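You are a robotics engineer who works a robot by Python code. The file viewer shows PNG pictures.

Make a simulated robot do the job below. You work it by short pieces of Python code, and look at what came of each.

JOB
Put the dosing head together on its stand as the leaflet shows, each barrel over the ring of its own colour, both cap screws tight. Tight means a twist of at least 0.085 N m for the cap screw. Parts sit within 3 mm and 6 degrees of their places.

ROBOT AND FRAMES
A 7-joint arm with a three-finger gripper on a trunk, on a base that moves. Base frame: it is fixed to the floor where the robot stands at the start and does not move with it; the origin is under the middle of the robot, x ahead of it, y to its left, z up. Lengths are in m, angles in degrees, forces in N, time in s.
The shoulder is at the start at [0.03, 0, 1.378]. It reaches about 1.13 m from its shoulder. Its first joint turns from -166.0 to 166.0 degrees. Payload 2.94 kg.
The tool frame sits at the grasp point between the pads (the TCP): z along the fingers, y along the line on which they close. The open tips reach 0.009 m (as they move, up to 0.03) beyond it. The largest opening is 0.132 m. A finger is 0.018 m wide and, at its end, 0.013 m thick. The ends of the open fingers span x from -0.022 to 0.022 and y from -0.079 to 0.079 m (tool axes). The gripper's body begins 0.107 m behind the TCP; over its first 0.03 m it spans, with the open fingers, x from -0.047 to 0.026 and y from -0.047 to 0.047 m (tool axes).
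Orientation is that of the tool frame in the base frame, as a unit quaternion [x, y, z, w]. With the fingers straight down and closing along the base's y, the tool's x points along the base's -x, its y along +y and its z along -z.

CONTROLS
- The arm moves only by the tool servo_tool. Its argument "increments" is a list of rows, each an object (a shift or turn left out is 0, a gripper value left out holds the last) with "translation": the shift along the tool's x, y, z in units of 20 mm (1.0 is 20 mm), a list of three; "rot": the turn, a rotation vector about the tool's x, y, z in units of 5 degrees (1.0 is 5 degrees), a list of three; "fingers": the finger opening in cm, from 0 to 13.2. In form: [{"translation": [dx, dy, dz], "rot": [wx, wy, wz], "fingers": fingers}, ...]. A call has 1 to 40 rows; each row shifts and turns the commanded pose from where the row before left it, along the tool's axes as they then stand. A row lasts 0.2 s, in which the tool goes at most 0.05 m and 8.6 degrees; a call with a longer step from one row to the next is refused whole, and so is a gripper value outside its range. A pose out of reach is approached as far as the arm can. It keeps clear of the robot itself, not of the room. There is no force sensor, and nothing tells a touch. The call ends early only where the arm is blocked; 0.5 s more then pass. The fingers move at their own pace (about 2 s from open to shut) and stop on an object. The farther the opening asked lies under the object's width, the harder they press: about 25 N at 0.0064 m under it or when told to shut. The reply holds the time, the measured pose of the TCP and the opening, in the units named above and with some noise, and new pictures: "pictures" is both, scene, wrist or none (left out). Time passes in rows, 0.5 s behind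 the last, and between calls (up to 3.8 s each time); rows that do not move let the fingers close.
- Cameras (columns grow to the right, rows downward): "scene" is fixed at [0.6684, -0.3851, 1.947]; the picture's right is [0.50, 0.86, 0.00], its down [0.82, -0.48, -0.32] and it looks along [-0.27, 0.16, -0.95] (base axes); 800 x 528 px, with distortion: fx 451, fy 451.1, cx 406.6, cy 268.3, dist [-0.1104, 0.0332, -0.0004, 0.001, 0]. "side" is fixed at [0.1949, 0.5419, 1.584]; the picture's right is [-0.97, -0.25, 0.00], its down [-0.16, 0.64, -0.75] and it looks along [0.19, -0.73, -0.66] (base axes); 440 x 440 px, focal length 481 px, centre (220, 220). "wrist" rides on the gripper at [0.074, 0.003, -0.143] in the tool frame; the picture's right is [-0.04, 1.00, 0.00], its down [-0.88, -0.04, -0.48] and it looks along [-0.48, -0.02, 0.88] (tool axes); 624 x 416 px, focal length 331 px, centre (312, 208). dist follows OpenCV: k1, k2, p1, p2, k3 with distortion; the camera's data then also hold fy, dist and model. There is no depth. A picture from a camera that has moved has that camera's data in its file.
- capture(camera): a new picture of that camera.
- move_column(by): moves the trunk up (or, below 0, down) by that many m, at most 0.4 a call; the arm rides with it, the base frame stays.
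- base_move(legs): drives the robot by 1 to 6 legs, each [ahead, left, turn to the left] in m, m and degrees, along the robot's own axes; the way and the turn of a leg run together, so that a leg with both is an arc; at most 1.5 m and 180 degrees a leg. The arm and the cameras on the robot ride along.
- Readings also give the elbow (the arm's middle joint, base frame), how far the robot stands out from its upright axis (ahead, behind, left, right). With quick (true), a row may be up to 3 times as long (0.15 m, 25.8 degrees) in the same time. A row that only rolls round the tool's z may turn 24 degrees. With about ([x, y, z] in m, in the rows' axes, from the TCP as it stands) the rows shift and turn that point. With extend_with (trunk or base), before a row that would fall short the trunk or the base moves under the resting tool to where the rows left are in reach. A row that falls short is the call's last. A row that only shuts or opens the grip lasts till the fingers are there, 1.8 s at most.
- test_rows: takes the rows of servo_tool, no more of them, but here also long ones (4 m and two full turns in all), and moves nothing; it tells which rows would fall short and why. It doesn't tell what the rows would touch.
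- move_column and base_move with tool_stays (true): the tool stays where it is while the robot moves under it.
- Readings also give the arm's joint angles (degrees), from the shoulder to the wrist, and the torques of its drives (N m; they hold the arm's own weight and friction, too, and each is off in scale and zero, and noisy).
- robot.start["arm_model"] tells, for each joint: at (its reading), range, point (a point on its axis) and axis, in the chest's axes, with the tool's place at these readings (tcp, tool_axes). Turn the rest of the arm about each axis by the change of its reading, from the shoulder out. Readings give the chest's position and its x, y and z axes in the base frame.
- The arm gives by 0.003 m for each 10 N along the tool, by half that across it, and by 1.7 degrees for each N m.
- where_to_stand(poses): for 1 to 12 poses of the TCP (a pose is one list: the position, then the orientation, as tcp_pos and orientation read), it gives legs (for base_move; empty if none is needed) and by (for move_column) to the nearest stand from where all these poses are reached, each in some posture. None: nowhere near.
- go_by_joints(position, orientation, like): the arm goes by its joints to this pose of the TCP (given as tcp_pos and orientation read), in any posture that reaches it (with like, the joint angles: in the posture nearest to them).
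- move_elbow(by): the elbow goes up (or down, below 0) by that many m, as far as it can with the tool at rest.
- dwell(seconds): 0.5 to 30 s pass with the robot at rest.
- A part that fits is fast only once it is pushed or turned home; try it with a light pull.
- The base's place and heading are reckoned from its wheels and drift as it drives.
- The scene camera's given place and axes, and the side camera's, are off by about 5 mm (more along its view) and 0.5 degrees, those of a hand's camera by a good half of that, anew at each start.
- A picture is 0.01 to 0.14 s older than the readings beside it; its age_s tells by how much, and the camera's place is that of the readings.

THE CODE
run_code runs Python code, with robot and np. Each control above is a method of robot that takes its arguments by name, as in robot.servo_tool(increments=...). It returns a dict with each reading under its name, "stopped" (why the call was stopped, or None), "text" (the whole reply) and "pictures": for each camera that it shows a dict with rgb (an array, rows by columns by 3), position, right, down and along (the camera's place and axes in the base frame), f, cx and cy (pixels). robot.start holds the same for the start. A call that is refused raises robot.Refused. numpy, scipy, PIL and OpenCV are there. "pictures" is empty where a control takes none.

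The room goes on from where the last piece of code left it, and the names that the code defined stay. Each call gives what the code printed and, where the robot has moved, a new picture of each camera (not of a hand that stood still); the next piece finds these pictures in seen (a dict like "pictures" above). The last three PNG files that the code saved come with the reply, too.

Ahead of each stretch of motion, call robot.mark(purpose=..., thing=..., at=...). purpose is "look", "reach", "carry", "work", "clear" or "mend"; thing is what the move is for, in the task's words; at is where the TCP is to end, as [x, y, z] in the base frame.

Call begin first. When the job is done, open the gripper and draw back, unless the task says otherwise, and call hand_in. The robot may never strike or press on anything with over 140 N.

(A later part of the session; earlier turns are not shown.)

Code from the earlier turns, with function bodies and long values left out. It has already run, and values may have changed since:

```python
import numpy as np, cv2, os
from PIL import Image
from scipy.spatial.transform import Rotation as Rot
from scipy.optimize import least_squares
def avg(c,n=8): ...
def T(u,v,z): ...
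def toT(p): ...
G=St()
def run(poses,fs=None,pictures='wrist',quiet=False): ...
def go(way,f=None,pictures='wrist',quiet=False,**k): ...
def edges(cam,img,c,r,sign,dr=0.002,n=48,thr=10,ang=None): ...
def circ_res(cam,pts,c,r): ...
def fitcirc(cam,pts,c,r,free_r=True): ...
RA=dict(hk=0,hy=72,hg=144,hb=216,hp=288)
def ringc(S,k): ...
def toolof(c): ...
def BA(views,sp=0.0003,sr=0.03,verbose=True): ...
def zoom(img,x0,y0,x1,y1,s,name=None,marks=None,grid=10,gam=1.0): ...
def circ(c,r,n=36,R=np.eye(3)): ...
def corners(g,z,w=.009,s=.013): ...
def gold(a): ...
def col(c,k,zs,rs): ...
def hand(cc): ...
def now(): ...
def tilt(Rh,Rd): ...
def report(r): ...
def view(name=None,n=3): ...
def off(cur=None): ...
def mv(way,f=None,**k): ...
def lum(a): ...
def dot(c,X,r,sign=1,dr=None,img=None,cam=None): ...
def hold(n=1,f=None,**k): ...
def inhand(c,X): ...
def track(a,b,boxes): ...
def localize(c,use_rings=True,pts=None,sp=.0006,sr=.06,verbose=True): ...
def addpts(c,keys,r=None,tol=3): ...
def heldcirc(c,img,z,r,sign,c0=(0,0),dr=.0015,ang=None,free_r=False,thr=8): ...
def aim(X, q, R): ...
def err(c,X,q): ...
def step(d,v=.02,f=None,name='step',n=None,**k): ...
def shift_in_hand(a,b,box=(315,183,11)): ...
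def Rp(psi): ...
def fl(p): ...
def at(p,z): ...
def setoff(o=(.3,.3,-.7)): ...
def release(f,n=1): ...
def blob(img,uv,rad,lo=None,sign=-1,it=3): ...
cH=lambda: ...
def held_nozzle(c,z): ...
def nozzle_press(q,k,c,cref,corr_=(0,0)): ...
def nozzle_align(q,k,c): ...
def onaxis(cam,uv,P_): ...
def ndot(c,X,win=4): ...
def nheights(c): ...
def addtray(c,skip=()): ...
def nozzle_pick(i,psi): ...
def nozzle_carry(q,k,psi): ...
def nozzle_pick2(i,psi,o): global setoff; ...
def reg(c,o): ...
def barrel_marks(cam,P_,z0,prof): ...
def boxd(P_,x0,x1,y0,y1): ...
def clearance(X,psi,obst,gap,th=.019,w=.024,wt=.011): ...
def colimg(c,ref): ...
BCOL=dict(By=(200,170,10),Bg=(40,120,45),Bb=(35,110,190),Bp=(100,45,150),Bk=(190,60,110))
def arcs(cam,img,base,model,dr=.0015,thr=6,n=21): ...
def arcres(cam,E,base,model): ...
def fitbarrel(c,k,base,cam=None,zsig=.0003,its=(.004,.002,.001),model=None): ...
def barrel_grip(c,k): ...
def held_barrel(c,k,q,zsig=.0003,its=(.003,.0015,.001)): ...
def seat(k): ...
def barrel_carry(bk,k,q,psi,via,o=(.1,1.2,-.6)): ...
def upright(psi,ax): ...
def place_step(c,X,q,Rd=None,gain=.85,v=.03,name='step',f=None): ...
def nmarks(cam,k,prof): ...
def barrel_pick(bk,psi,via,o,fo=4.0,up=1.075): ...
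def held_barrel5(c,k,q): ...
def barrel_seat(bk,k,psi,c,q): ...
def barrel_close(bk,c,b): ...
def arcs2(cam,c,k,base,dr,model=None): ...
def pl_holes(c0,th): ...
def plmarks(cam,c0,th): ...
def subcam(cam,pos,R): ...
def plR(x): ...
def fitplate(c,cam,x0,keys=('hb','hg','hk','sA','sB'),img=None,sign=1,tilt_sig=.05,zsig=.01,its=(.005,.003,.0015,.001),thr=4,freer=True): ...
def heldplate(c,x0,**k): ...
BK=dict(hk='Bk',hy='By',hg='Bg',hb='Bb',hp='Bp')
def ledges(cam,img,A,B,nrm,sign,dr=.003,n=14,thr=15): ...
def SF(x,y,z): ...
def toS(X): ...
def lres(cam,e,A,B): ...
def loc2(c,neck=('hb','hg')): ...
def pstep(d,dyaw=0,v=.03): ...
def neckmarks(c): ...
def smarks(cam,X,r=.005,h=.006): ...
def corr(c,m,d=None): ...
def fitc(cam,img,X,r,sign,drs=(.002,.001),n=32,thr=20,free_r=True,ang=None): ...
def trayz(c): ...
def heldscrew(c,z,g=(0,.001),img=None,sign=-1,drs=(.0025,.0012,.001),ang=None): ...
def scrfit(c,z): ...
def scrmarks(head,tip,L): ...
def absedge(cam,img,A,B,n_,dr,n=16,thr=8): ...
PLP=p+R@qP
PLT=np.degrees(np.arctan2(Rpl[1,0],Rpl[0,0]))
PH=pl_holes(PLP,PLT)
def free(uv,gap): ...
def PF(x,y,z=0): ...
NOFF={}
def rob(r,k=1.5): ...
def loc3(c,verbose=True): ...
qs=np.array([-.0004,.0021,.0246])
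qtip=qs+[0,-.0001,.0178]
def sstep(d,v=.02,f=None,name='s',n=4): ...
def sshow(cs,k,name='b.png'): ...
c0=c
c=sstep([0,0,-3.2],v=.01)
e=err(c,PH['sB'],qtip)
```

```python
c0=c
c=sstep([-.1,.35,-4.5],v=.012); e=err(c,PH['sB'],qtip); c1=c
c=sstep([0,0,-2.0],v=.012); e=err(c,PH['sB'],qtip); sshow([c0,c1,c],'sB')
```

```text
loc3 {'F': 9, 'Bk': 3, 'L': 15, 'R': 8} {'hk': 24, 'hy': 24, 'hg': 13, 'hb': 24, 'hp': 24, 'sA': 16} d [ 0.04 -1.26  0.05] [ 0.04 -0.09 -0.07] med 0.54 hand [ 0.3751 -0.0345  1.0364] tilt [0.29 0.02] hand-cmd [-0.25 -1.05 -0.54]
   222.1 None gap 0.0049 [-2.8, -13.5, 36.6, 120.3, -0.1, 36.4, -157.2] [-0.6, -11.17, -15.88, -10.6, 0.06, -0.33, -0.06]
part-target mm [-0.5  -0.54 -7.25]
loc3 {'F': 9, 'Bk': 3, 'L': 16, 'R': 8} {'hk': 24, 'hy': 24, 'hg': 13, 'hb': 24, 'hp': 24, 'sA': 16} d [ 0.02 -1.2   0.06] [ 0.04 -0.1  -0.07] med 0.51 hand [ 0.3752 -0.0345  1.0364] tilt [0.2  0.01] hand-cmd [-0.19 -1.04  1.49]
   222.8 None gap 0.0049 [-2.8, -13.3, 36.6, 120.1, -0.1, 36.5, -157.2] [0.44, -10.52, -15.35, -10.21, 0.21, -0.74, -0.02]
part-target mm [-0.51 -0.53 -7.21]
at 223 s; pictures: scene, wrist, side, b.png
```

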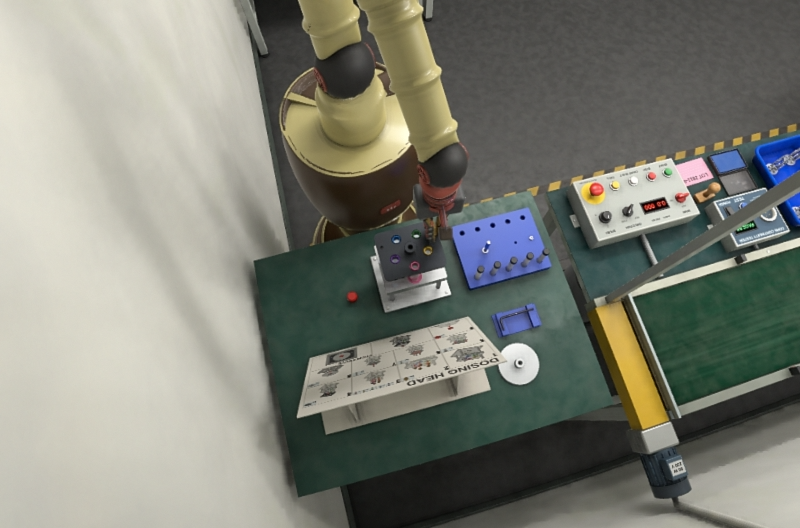

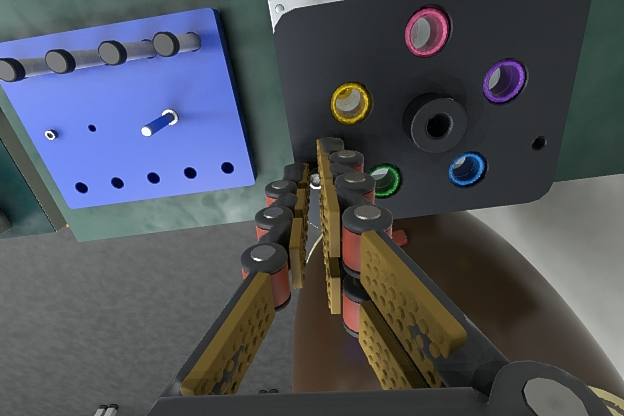

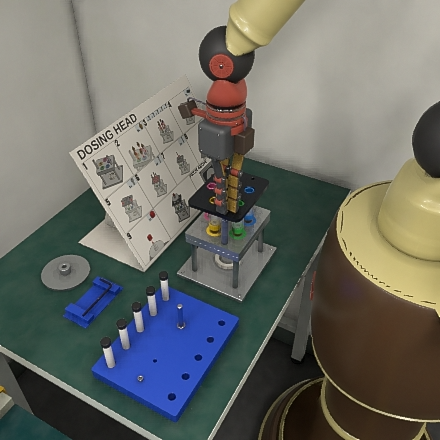

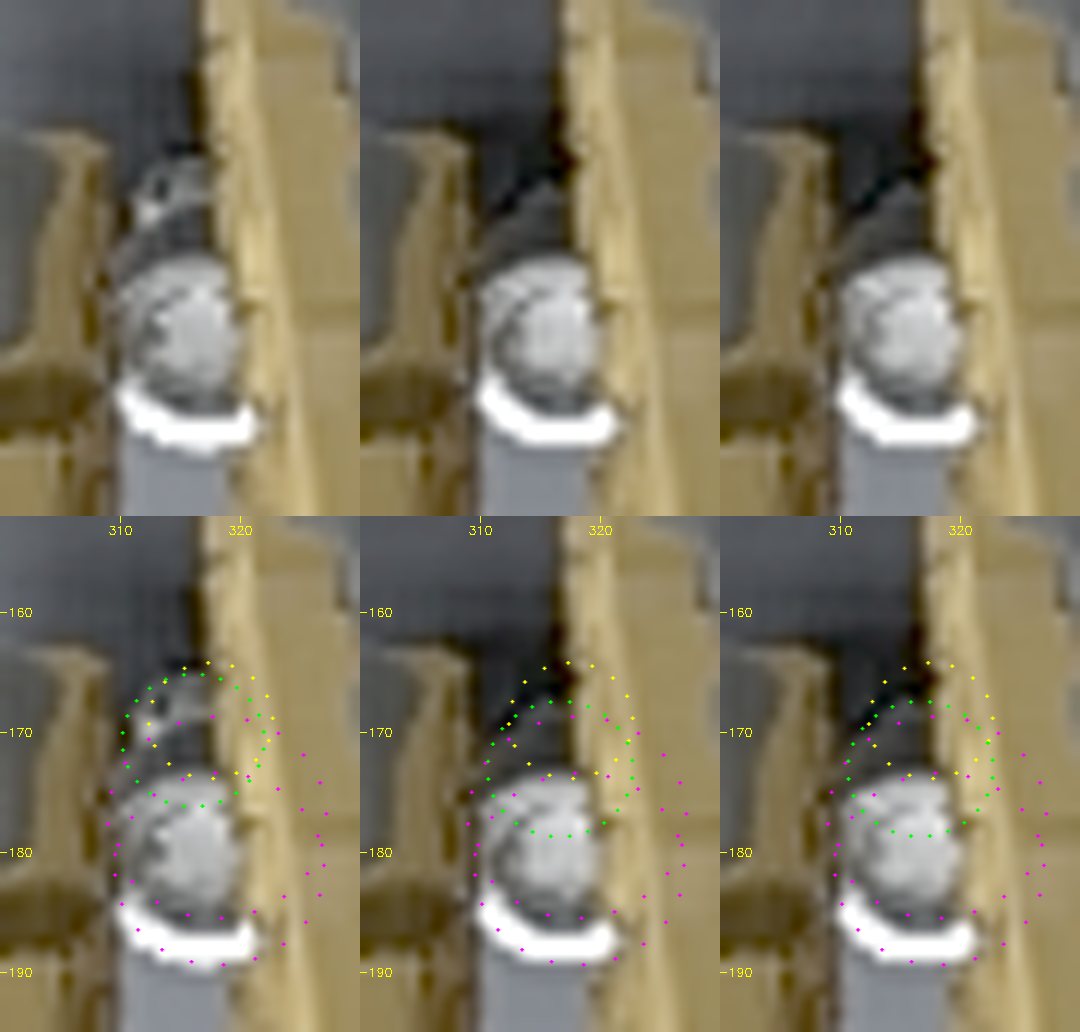

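```python
import inspect
print(G.last['text'])
print(toT(G.p), qs, qtip)
c=view('scrB',4); loc3(c)
Image.fromarray(c.rgb).save('a.png')
zoom(c.rgb,280,130,350,210,9,name='b.png',gam=.55)
s=avg('side',4); Image.fromarray(s['rgb']).resize((880,880),Image.LANCZOS).save('c.png')
for l in G.log[-12:]: print(l['r']['time'], toT(l['p']), l['r']['finger_gap'], l['r']['joint torques'])
print(robot.start['arm_model'])
```

```text
time: 222.8
tcp_pos: [0.3528, -0.1305, 1.0363]
orientation: [0.985, -0.174, -0.001, 0.0]
finger_gap: 0.0049
joint angles: [-2.8, -13.3, 36.6, 120.1, -0.1, 36.5, -157.2]
joint torques: [0.44, -10.52, -15.35, -10.21, 0.21, -0.74, -0.02]
elbow: [0.0701, -0.1445, 1.6101]
joints allow a turn about the tool's z of: [330.0, -10.0]
trunk travel left (down, up): [-0.274, 0.266]
robot x, y, heading: [-0.0328, -0.1444, -0.1]
stands out: [0.479, 0.284, 0.27, 0.27]
chest position: [-0.0319, -0.1446, 1.2055]
chest axes: [[1.0, -0.0009, -0.0018], [0.0009, 1.0, -0.0009], [0.0018, 0.0009, 1.0]]
[ 0.3753 -0.0335  1.0349] [-0.0004  0.0021  0.0246] [-0.0004  0.002   0.0424]
loc3 {'F': 9, 'Bk': 3, 'L': 15, 'R': 8} {'hk': 24, 'hy': 24, 'hg': 13, 'hb': 24, 'hp': 24, 'sA': 16} d [ 0.03 -1.19  0.07] [ 0.04 -0.1  -0.07] med 0.51 hand [ 0.3752 -0.0345  1.0364] tilt [0.2  0.01] hand-cmd [-0.18 -1.03  1.51]
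205.4 [ 0.3973 -0.0953  1.0318] 0.0344 [0.09, -10.86, -15.83, -9.42, 0.09, 0.04, 0.02]
209.2 [0.389  0.204  0.8638] 0.0205 [0.83, -22.73, -18.55, -7.67, 0.1, 0.0, -0.01]
210.3 [0.3879 0.2047 0.8506] 0.0199 [0.27, -23.45, -17.56, -6.59, 0.11, 0.03, 0.0]
211.4 [0.3875 0.2048 0.8498] 0.0076 [0.11, -23.41, -17.55, -6.59, -0.1, -0.08, 0.0]
212.9 [0.3875 0.2048 0.8898] 0.0056 [0.5, -22.32, -18.79, -8.0, 0.09, 0.22, -0.08]
217.9 [ 0.3762 -0.0331  1.0543] 0.0049 [0.71, -12.06, -15.99, -10.2, -0.03, -0.1, -0.03]
218.9 [ 0.3762 -0.033   1.0467] 0.0049 [0.92, -12.04, -16.21, -9.9, 0.13, -0.04, -0.02]
219.5 [ 0.3759 -0.0334  1.0449] 0.0049 [0.66, -12.03, -16.08, -10.11, 0.13, -0.13, -0.12]
220.0 [ 0.3754 -0.0338  1.0446] 0.0049 [0.44, -12.04, -15.81, -9.54, 0.09, -0.03, 0.0]
221.0 [ 0.3754 -0.0338  1.0414] 0.0049 [-0.12, -12.34, -15.74, -9.99, 0.08, -0.07, -0.06]
222.1 [ 0.3753 -0.0335  1.0369] 0.0049 [-0.6, -11.17, -15.88, -10.6, 0.06, -0.33, -0.06]
222.8 [ 0.3753 -0.0335  1.0349] 0.0049 [0.44, -10.52, -15.35, -10.21, 0.21, -0.74, -0.02]
{'at': [77.78, -5.83, 33.83, 120.14, -0.02, 31.84, -77.76], 'range': [[-164.0, 164.0], [-84.0, 118.0], [-26.0, 95.0], [2.0, 147.0], [-164.0, 164.0], [-115.0, 115.0], [-172.0, 172.0]], 'point': [[0.0288, 0.0018, -0.1769], [0.0286, 0.002, 0.0011], [0.0235, 0.0246, 0.2235], [0.0533, -0.1136, 0.4016], [0.0757, -0.2164, 0.3116], [0.1073, -0.3616, 0.0734], [0.1074, -0.3617, 0.0034]], 'axis': [[0.001, -0.0015, -1.0], [0.9773, 0.2117, 0.0007], [0.9773, 0.2117, 0.0007], [0.9773, 0.2117, 0.0007], [0.1126, -0.5171, -0.8485], [0.9773, 0.212, 0.0005], [0.0009, -0.0019, -1.0]], 'slides': [False, False, False, False, False, False, False], 'tcp': [0.1076, -0.3621, -0.1946], 'tool_axes': [[-1.0, 0.0, -0.0009], [0.0, 1.0, -0.0019], [0.0009, -0.0019, -1.0]]}
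at 223 s; pictures: a.png, b.png, c.png
```

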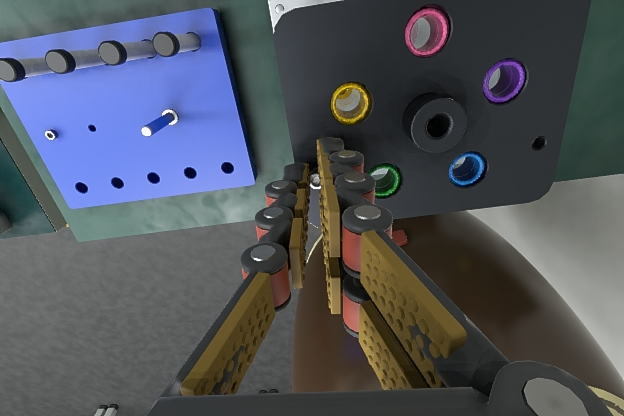

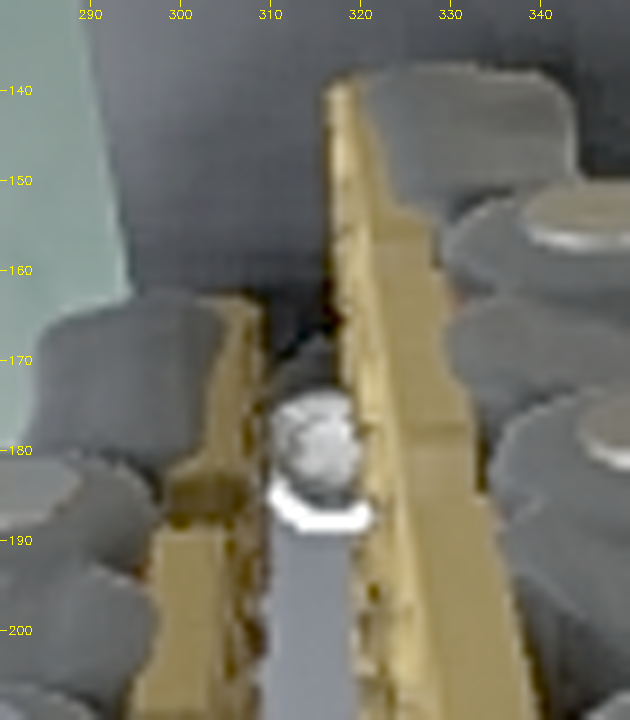

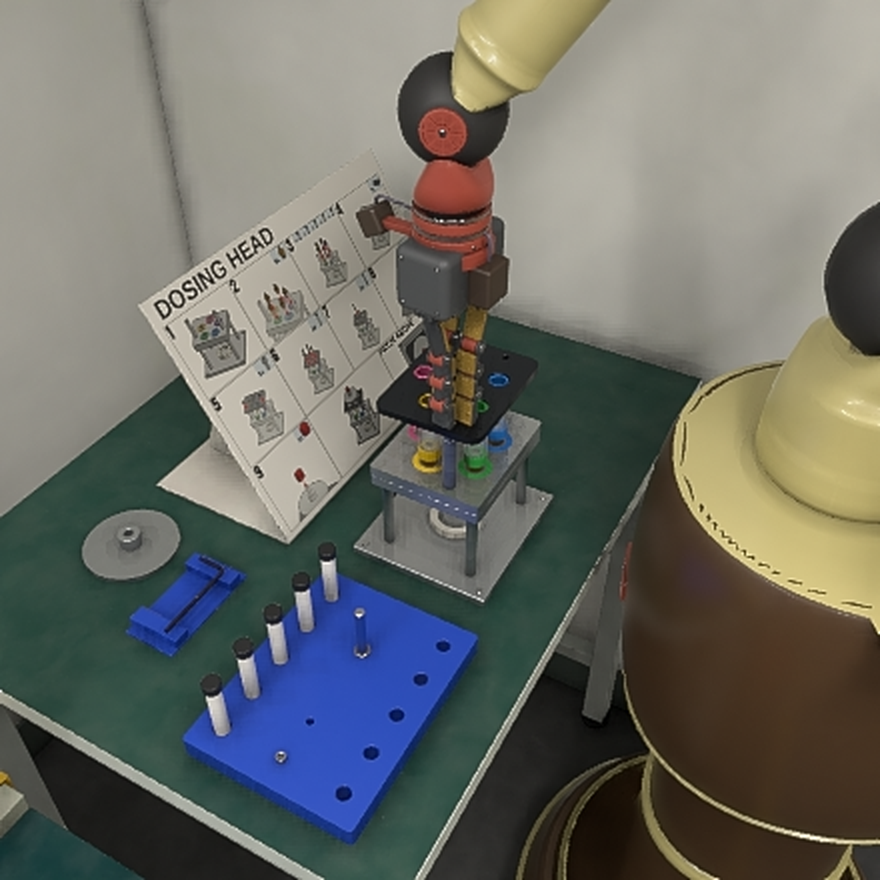

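```python
def spin(deg,feed=0.,q=None,step=8.,shift=(0,0)):
    """poses: roll about the tool's z through hand point q; feed in mm down; shift (u,v) mm"""
    q=np.array([qs[0],qs[1],0]) if q is None else np.array([q[0],q[1],0])
    n=int(np.ceil(abs(deg)/step))+1
    wt=np.ones(n); wt[0]=wt[-1]=.5; s=np.cumsum(wt)/wt.sum()
    A=G.p+G.R@q; out=[]
    for t in s:
        R=G.R@Rot.from_euler('z',deg*t,degrees=True).as_matrix()
        out.append((A-R@q+T(shift[0],shift[1],-feed)*1e-3*t,R))
    return out
def tq(n=6):
    t=np.array([robot.capture(camera='wrist').get('joint torques',[np.nan]*7) for i in range(n)],float); return t
print(robot.capture(camera='wrist').keys())
P=spin(160,0.5)
robot.mark(purpose='work',thing='first cap screw',at=[float(x) for x in P[-1][0]])
r=run(P)
c=view('scrB1',4); loc3(c); err(c,PH['sB'],qs)
zoom(c.rgb,280,130,350,210,9,name='b.png',gam=.55)
```

```text
dict_keys(['stopped', 'text', 'taken', 'pictures'])
t=227.3 stop=None hand=[ 0.3755 -0.0368  1.0359] hand-cmd=[0.5 0.9 1.5] rot=[-0.03 -0.12  0.17] tiltz=[0.32 0.12] read-hand=[-0.1  0.2  0.8] gap=0.0049 q=[-2.0, -13.6, 36.4, 120.8, 0.2, 35.9, 1.5] tau=[1.51, -10.11, -14.83, -8.88, -0.48, 0.17, -0.05]
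loc3 {'F': 23, 'Bk': 11, 'L': 22, 'R': 0} {'hk': 24, 'hg': 24, 'hb': 24, 'hp': 24, 'sA': 16} d [-0.96 -0.89  0.29] [ 0.05 -0.12  0.04] med 0.68 hand [ 0.3747 -0.0375  1.0364] tilt [0.43 0.21] hand-cmd [-0.2   0.22  1.98]
part-target mm [-0.49  0.7  10.57]
at 227 s; pictures: scene, wrist, side, b.png
```

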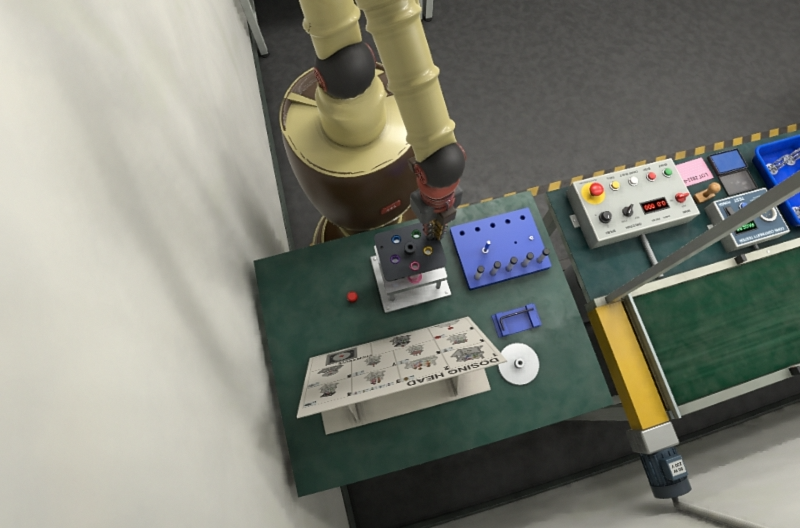

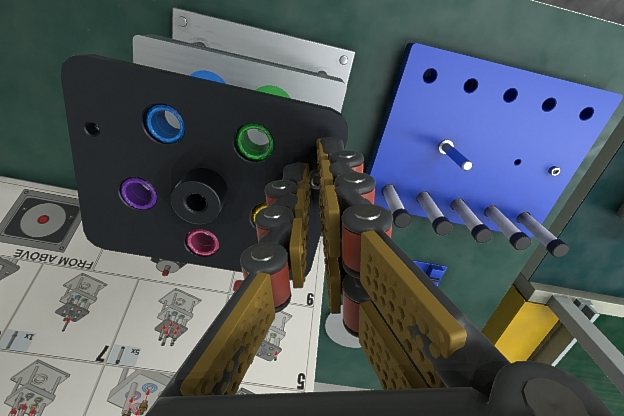

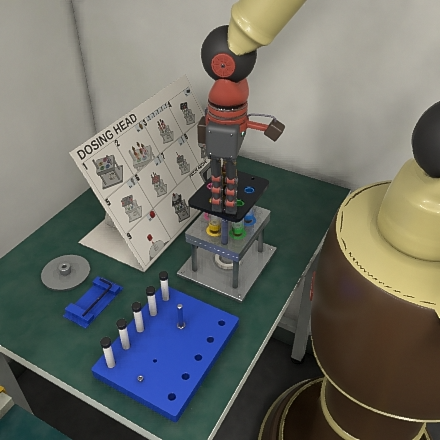

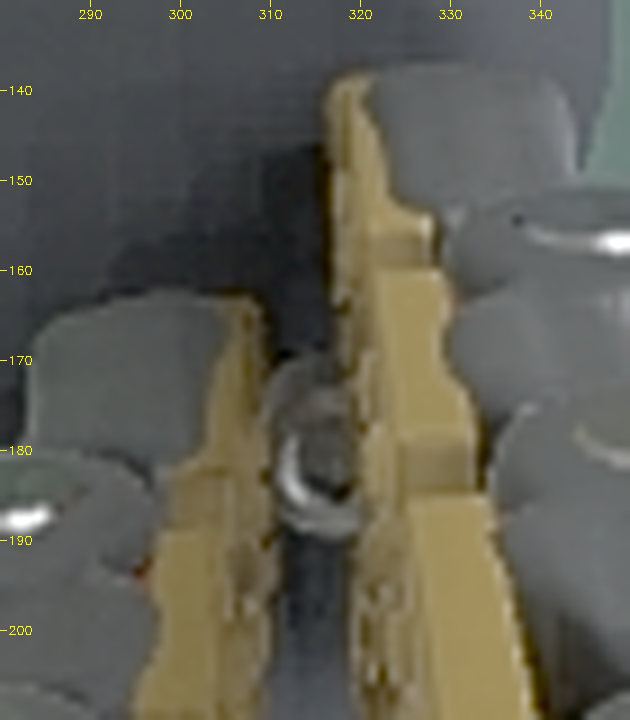

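```python
P=spin(165,0.0)
robot.mark(purpose='work',thing='first cap screw',at=[float(x) for x in P[-1][0]])
r=run(P)
c=view('scrB2',4); loc3(c); err(c,PH['sB'],qs)
zoom(c.rgb,280,130,350,210,9,name='b.png',gam=.55)
```

```text
t=232.0 stop=None hand=[ 0.3737 -0.0343  1.0365] hand-cmd=[-0.4 -0.7  2.1] rot=[-0.06  0.15 -0.16] tiltz=[0.05 0.09] read-hand=[-1.5  0.6 -1.7] gap=0.0049 q=[-2.7, -13.0, 35.9, 120.8, 0.2, 36.2, 167.4] tau=[-0.33, -11.56, -15.26, -9.67, 0.39, -0.4, -0.03]
loc3 {'F': 0, 'Bk': 24, 'L': 16, 'R': 16} {'hk': 24, 'hy': 24, 'hb': 14, 'hp': 24, 'sA': 16} d [0.27 0.1  0.05] [ 0.07 -0.1   0.12] med 0.56 hand [ 0.3742 -0.0341  1.0364] tilt [0.13 0.19] hand-cmd [ 0.17 -0.55  1.98]
part-target mm [-0.24 -0.08 10.56]
at 232 s; pictures: scene, wrist, side, b.png
```

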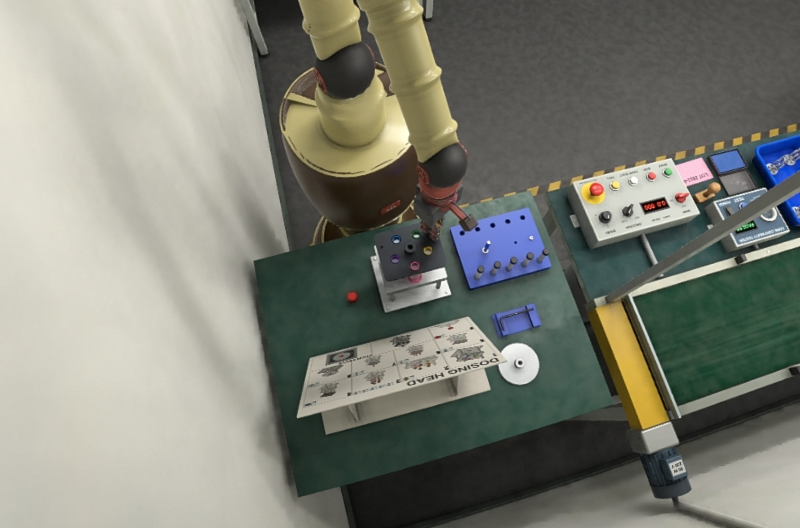

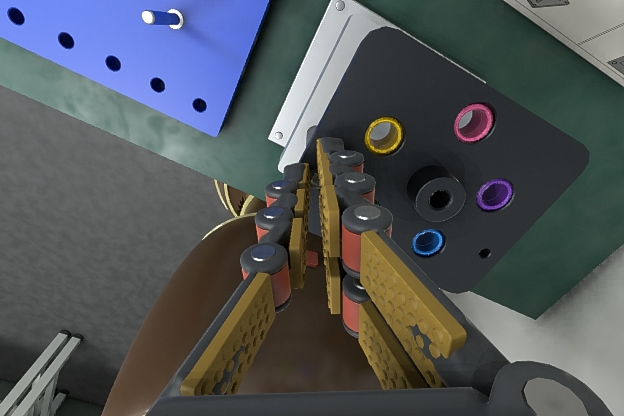

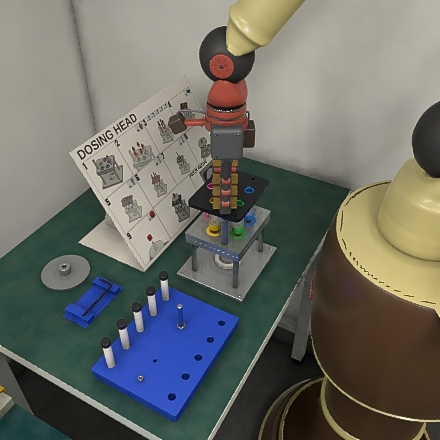

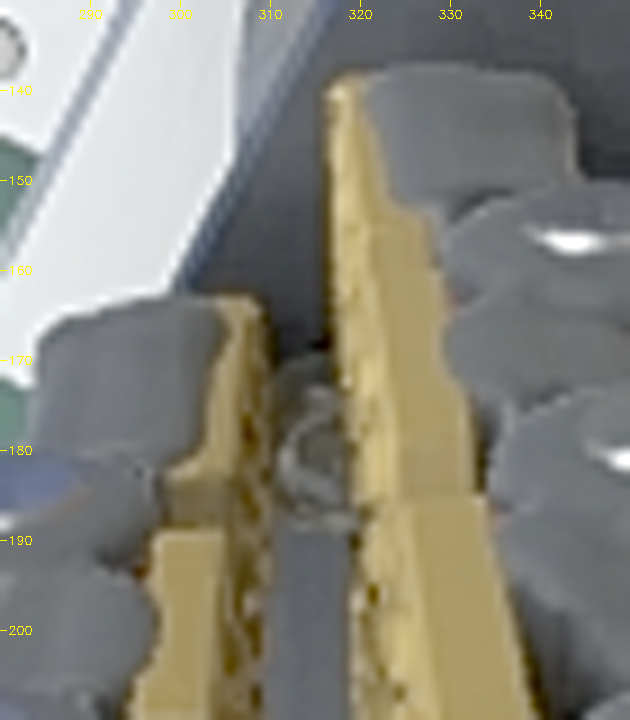

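```python
robot.mark(purpose='work',thing='first cap screw (light pull)',at=[float(x) for x in G.p+[0,0,.0039]])
c0=c
c=sstep([0,0,3.9],name='scrBpull'); err(c,PH['sB'],qs)
Image.fromarray(np.hstack([zoom(k.rgb,295,150,335,200,12,gam=.5) for k in (c0,c)])).save('b.png')
```

```text
loc3 {'F': 0, 'Bk': 24, 'L': 15, 'R': 16} {'hk': 24, 'hy': 24, 'hb': 15, 'hp': 24, 'sA': 16} d [-0.01 -0.01  0.67] [ 0.05 -0.1   0.  ] med 0.6 hand [ 0.3741 -0.0343  1.0362] tilt [0.12 0.36] hand-cmd [ 0.08 -0.78 -2.09]
   232.9 None gap 0.0049 [-2.4, -13.2, 35.9, 121.0, 0.5, 36.1, 167.0] [-0.08, -14.04, -17.88, -10.8, -0.12, 0.66, 0.07]
part-target mm [-0.34 -0.23 10.39]
at 233 s; pictures: scene, wrist, side, b.png
```

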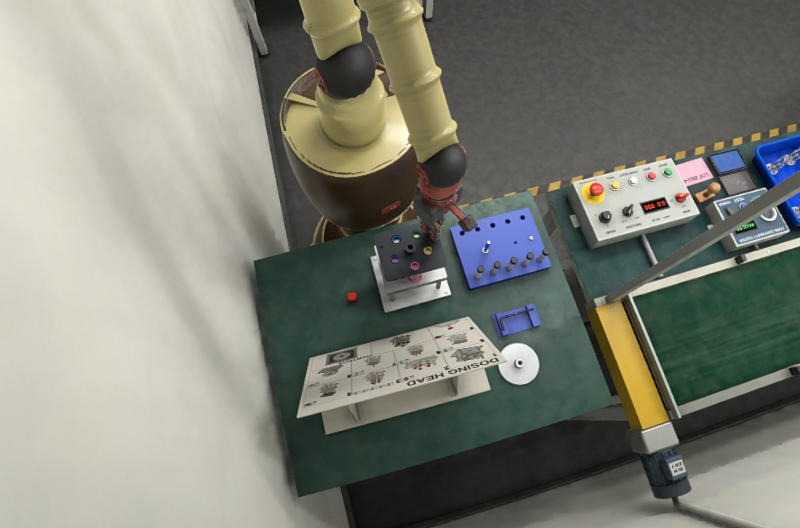

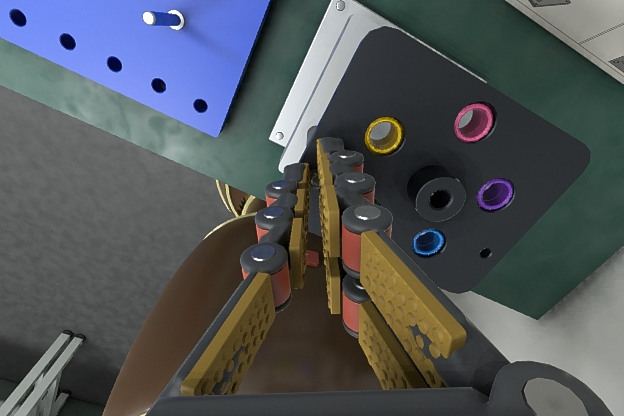

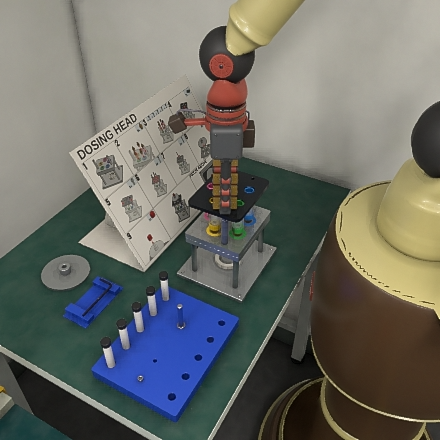

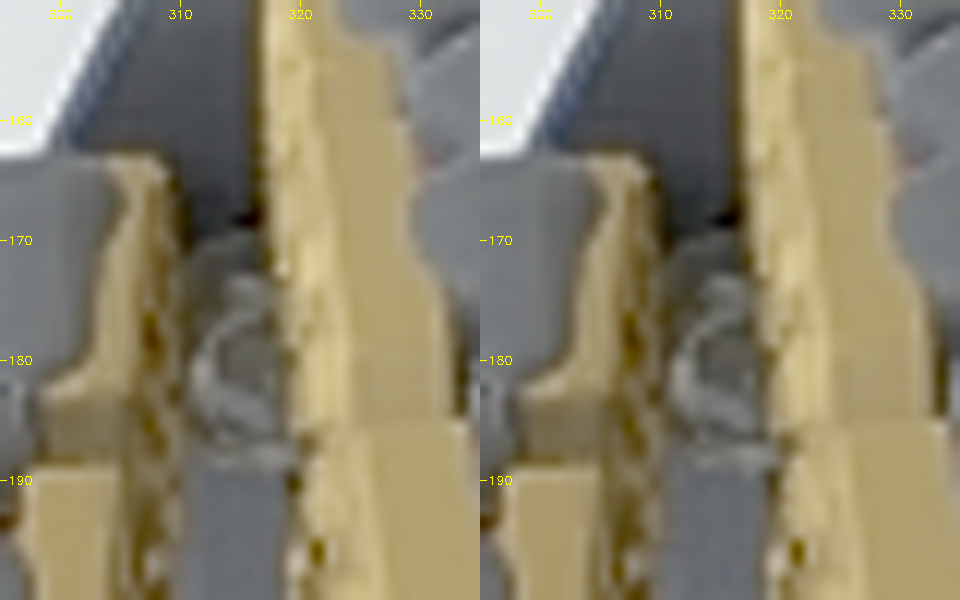

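```python
qs=np.array([-0.0004,0.0016,0.0246])
def roll(deg,feed=0.,f=None,step=21.,q=None,pre=(),post=(),shift=(0,0),quiet=False,pictures='wrist'):
    """roll about hand point q; feed (mm, down) and shift (u,v mm) are put in the slow first/last rows"""
    q=np.array([qs[0],qs[1],0.]) if q is None else np.array([q[0],q[1],0.])
    sg=np.sign(deg); mid=abs(deg)-16; n=int(np.ceil(mid/step)); angs=[8.]+[mid/n]*n+[8.]
    rows=[dict(r) for r in pre]; A=G.p+G.R@q; R=G.R.copy()
    for r_ in pre:
        A=A+R@np.array(r_.get('translation',[0,0,0]))*.02
    for i,a in enumerate(angs):
        d={'rot':[0.,0.,float(sg*a/5)]}
        if i in(0,len(angs)-1):
            t=R.T@(T(shift[0],shift[1],-feed)*1e-3/2); d['translation']=[float(x) for x in t/.02]; A=A+R@t
        if i==0 and f is not None: d['fingers']=float(f)
        R=R@Rot.from_euler('z',sg*a,degrees=True).as_matrix(); rows.append(d)
    rows+=[dict(r) for r in post]
    r=robot.servo_tool(increments=rows,about=[float(x) for x in q],pictures=pictures)
    G.p,G.R=A-R@q,R; G.last=r
    G.log.append(dict(p=G.p.copy(),R=G.R.copy(),r={k:v for k,v in r.items() if k!='pictures'},cam={k:v for k,v in r['pictures'].get('wrist',{}).items() if k!='rgb'}))
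    if r['stopped']: print('STOPPED',r['text'])
    if not quiet: report(r)
    return r
robot.mark(purpose='work',thing='first cap screw (wind back for the next turn)',at=[float(x) for x in G.p-[0,0,.0017]])
try:
    r=roll(-334,feed=1.7,pre=[{'fingers':2.0}])
    c=view('scrB3',6); loc3(c); err(c,PH['sB'],qs)
    zoom(c.rgb,280,140,350,210,11,name='b.png',gam=.55)
except robot.Refused as e: print('refused',e)
```

```text
t=237.8 stop=None hand=[ 0.3741 -0.0336  1.036 ] hand-cmd=[-0.7 -0.1 -0.6] rot=[-0.18  0.32 -0.01] tiltz=[-0.12 -0.03] read-hand=[-1.7  0.5 -1.5] gap=0.0199 q=[-2.8, -12.7, 35.7, 120.8, 0.0, 36.3, -166.4] tau=[0.69, -12.18, -15.99, -9.73, 0.12, -0.03, 0.06]
loc3 {'F': 10, 'Bk': 22, 'L': 17, 'R': 15} {'hk': 24, 'hy': 24, 'hb': 24, 'hp': 24, 'sA': 16} d [-0.19 -0.48 -0.08] [ 0.03 -0.16  0.03] med 0.6 hand [ 0.3743 -0.034   1.0358] tilt [0.04 0.04] hand-cmd [-0.52 -0.48 -0.84]
part-target mm [-1.22  0.36  9.95]
at 238 s; pictures: scene, wrist, side, b.png
```

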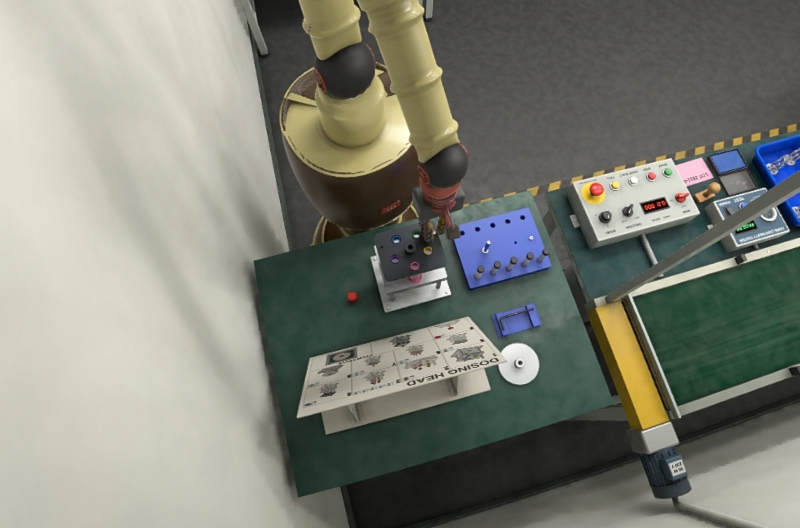

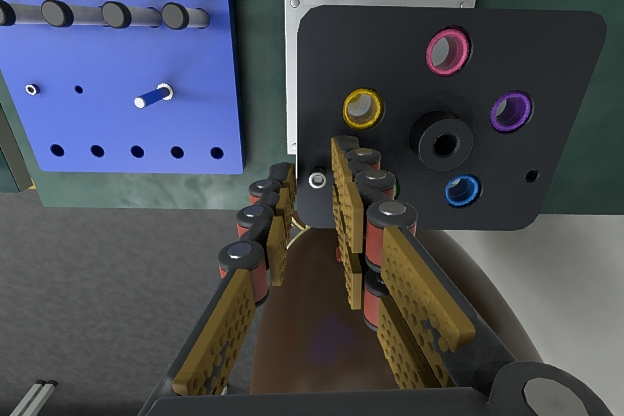

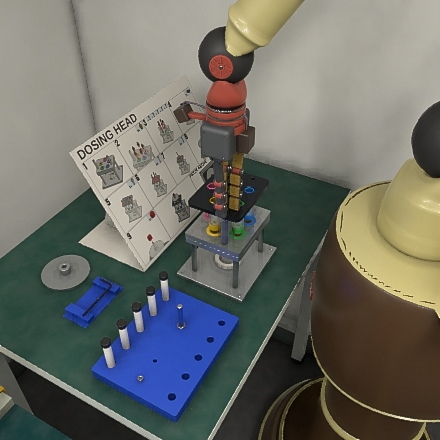

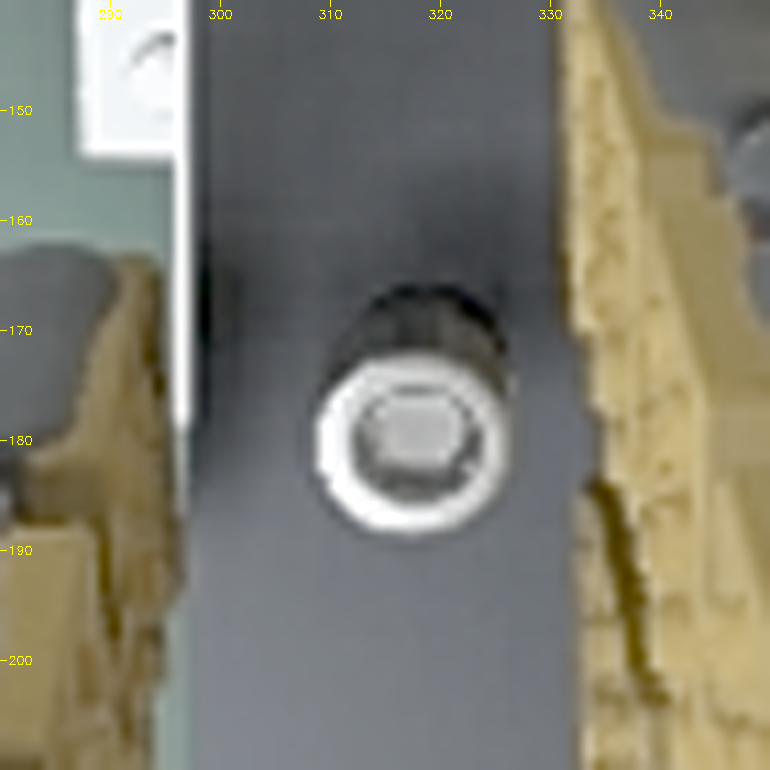

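```python
def headfit(c,k,z=.0106,off=(-.4,.2)):
    X=PH[k]+T(off[0],off[1],0)*1e-3+[0,0,z]
    h=fitc(c.cc,lum(c.f32),X,.0047,-1,drs=(.0025,.0012,.001))
    px=c.cc.proj(np.array([h[0]]))[0]
    zs=np.linspace(.003,.013,201); pp=c.cc.proj(np.array([PH[k]+T(off[0],off[1],0)*1e-3+[0,0,z_] for z_ in zs])); i=np.argmin(np.linalg.norm(pp-px,axis=1))
    print('head',np.round(toT(h[0]-PH[k])*1e3,2),'r',round(h[1]*1e3,2),'rms',round(h[2],2),'px',np.round(px,2),'z on axis',round(zs[i]*1e3,2),'miss px',np.round(px-pp[i],2)); return h
h=headfit(c,'sB'); cB3=c
robot.mark(purpose='work',thing='first cap screw',at=[float(x) for x in G.p-[0,0,.001]])
t=G.R.T@T(.5,0,0)*1e-3/.02
r=roll(334,feed=1.0,pre=[{'translation':[float(x) for x in t],'fingers':0.},{'fingers':0.},{'fingers':0.},{'fingers':0.}])
c=view('scrB4',6); loc3(c); err(c,PH['sB'],qs)
zoom(c.rgb,280,140,350,210,11,name='b.png',gam=.55)
```

```text
head [-0.33  0.4  10.6 ] r 4.55 rms 0.1 px [317.36 180.52] z on axis 10.4 miss px [-0.36  0.02]
t=243.2 stop=None hand=[ 0.3742 -0.0347  1.0359] hand-cmd=[-0.4 -1.2  0.3] rot=[-0.4   0.02 -0.37] tiltz=[ 0.18 -0.25] read-hand=[-2.1  1.1 -1.1] gap=0.0052 q=[-3.0, -12.6, 35.3, 121.1, -0.4, 36.0, 168.4] tau=[-0.7, -11.41, -15.89, -11.01, 0.27, -0.55, -0.02]
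loc3 {'F': 0, 'Bk': 24, 'L': 17, 'R': 16} {'hk': 24, 'hy': 24, 'hb': 15, 'hp': 24, 'sA': 16} d [-0.18  0.49  0.33] [ 0.08 -0.09  0.04] med 0.59 hand [ 0.3742 -0.034   1.0361] tilt [ 0.24 -0.15] hand-cmd [-0.41 -0.48  0.52]
part-target mm [-0.53  0.27 10.32]
at 243 s; pictures: scene, wrist, side, b.png
```

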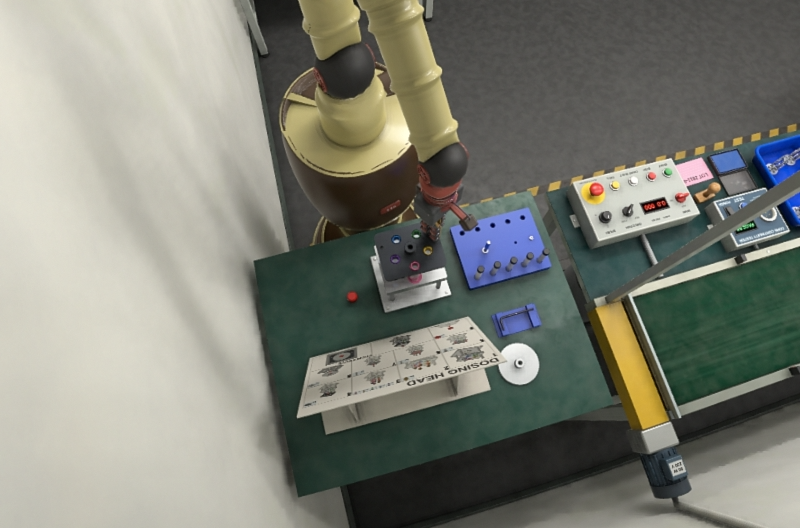

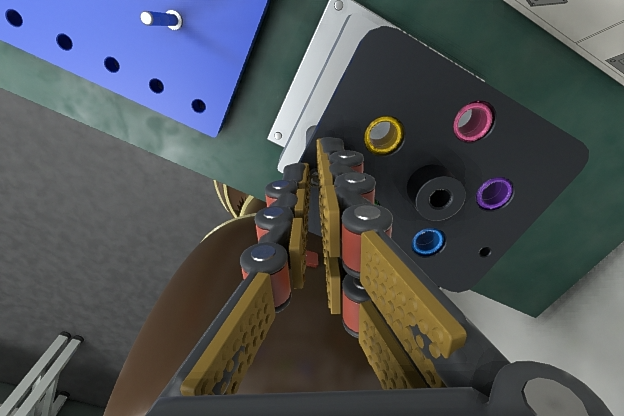

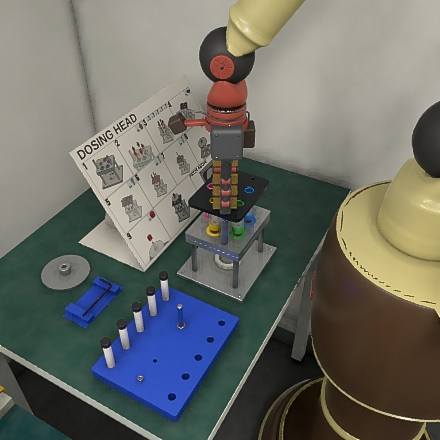

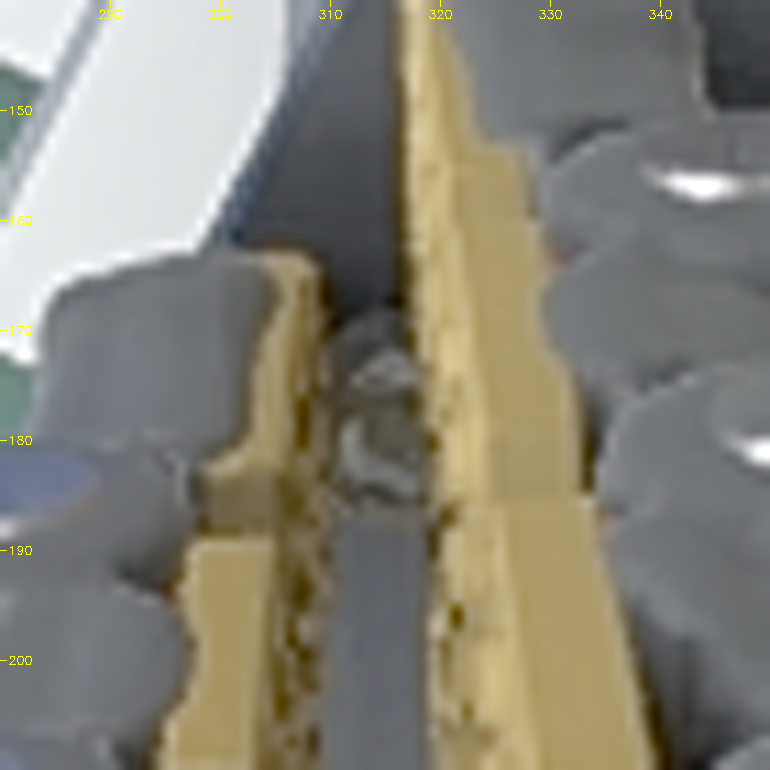

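```python
robot.mark(purpose='work',thing='first cap screw (wind back for the next turn)',at=[float(x) for x in G.p])
r=roll(-334,feed=0.,pre=[{'fingers':2.0}])
c=view('scrB5',8); loc3(c); err(c,PH['sB'],qs); h=headfit(c,'sB'); cB5=c
Image.fromarray(np.hstack([zoom(k.rgb,302,160,334,196,16,gam=.7) for k in (cB3,c)])).save('b.png')
```

```text
t=248.3 stop=None hand=[ 0.3747 -0.0344  1.0364] hand-cmd=[-0.6 -0.9  0.9] rot=[-0.14  0.18 -0.03] tiltz=[0.02 0.01] read-hand=[-0.1  0.4 -0.6] gap=0.0198 q=[-2.5, -12.5, 35.3, 121.2, 0.1, 35.8, -166.8] tau=[0.27, -12.22, -15.86, -9.67, 0.07, -0.04, 0.03]
loc3 {'F': 10, 'Bk': 23, 'L': 17, 'R': 15} {'hk': 24, 'hy': 24, 'hb': 24, 'hp': 24, 'sA': 16} d [ 0.04 -0.88 -1.06] [ 0.05 -0.19  0.06] med 0.69 hand [ 0.3751 -0.0351  1.0352] tilt [0.19 0.11] hand-cmd [-0.16 -1.59 -0.42]
part-target mm [-0.3  -0.72  9.37]
head [ 0.13  0.43 10.6 ] r 4.49 rms 0.08 px [315.24 181.72] z on axis 9.35 miss px [-0.38  0.02]
at 248 s; pictures: scene, wrist, side, b.png
```

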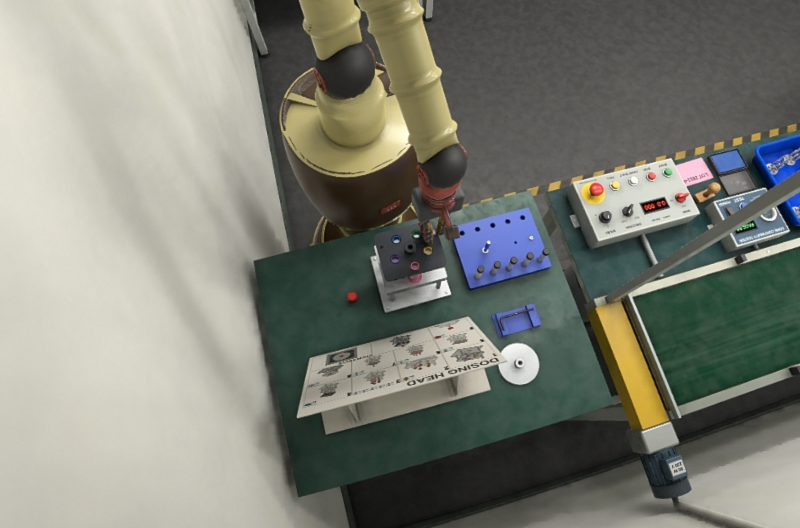

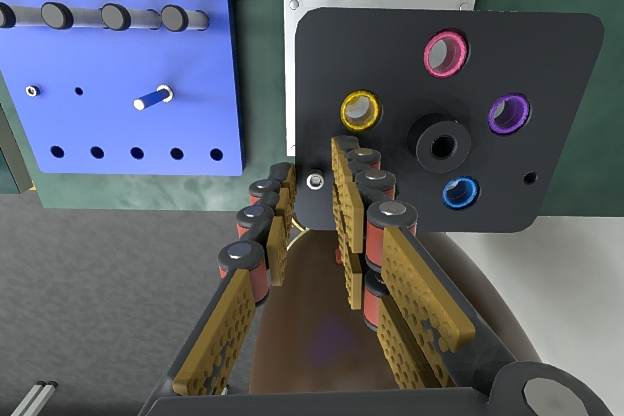

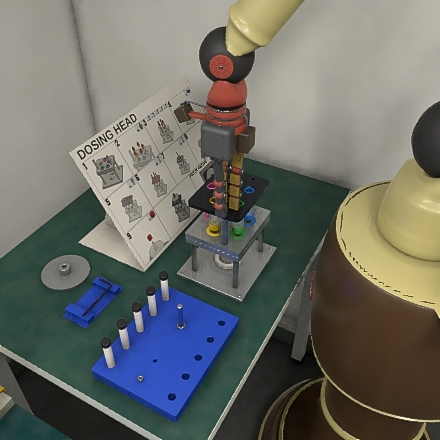

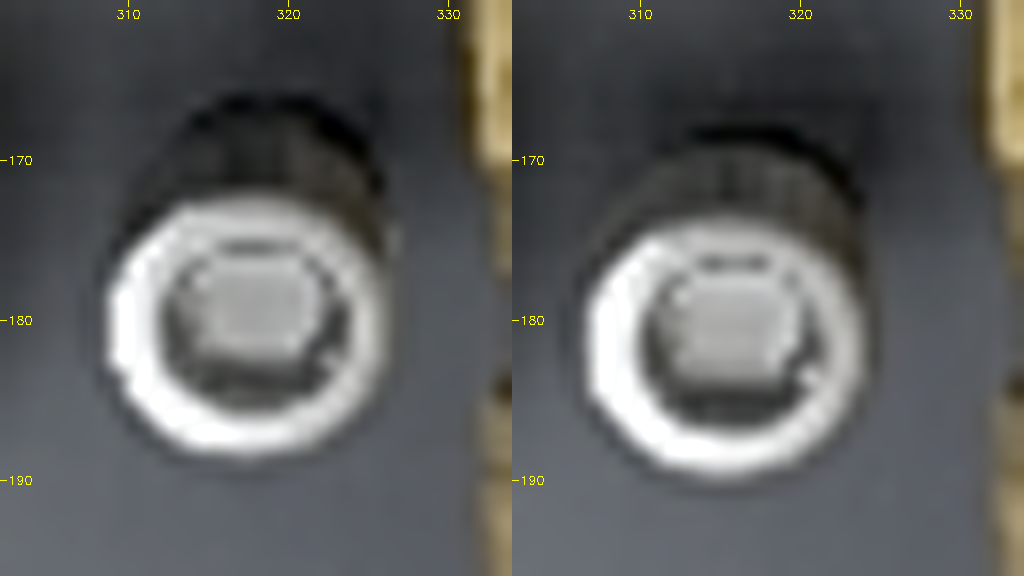

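```python
print([(i,v.name) for i,v in enumerate(G.views)])
s=avg('side',8); zoom(s['rgb'],65,70,235,280,5,name='a.png',grid=0)
s2=avg('scene',8); Image.fromarray(s2['rgb'][310:425,290:510][::-1,::-1]).resize((1320,690),Image.LANCZOS).save('b.png')
```

```text
[(0, 'leaflet'), (1, 'after base'), (2, 'way1'), (3, 'way2'), (4, 'n0 hover'), (5, 'n0 at'), (6, 'n0 grip'), (7, 'n0 out'), (8, 'pink hover'), (9, 'pink low'), (10, 'pink low2'), (11, 'dwell'), (12, 'dwell'), (13, 'step'), (14, 'step'), (15, 'step'), (16, 'step'), (17, 'step'), (18, 'step'), (19, 'n1 hover'), (20, 'n1 grip'), (21, 'hover hp'), (22, 'step'), (23, 'step'), (24, 'step'), (25, 'step'), (26, 'n2 hover'), (27, 'n2 grip'), (28, 'hover hb'), (29, 'step'), (30, 'step'), (31, 'step'), (32, 'step'), (33, 'n3 hover'), (34, 'n3 grip'), (35, 'hover hy'), (36, 'step'), (37, 'step'), (38, 'step'), (39, 'n4 hover'), (40, 'n4 grip'), (41, 'hover hg'), (42, 'step'), (43, 'step'), (44, 'step'), (45, 'Bg hover'), (46, 'Bg at'), (47, 'Bg grip'), (48, 'hover Bg'), (49, 'step'), (50, 'step'), (51, 'step'), (52, 'step'), (53, 'step'), (54, 'step'), (55, 'step'), (56, 'step'), (57, 'step'), (58, 'Bb hover'), (59, 'Bb at'), (60, 'Bb grip'), (61, 'hover Bb'), (62, 'step'), (63, 'step'), (64, 'step'), (65, 'By hover'), (66, 'By at'), (67, 'By grip'), (68, 'hover By'), (69, 'step'), (70, 'step'), (71, 'step'), (72, 'Bp hover'), (73, 'Bp at'), (74, 'Bp grip'), (75, 'hover Bp'), (76, 'step'), (77, 'step'), (78, 'step'), (79, 'step'), (80, 'Bk hover'), (81, 'Bk at'), (82, 'Bk grip'), (83, 'hover Bk'), (84, 'step'), (85, 'step'), (86, 'step'), (87, 'plate hover'), (88, 'plate at'), (89, 'plate grip'), (90, 'plate over'), (91, 'plate step'), (92, 'plate step'), (93, 'plate step'), (94, 'plate step'), (95, 's0 hover'), (96, 's0 at'),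 (97, 's0 grip'), (98, 's0 out'), (99, 's0 out2'), (100, 's0 out2'), (101, 'sB hover'), (102, 's'), (103, 's'), (104, 's'), (105, 's'), (106, 's'), (107, 'scrB'), (108, 'scrB1'), (109, 'scrB2'), (110, 'scrBpull'), (111, 'scrB3'), (112, 'scrB4'), (113, 'scrB5')]
at 248 s; pictures: a.png, b.png
```

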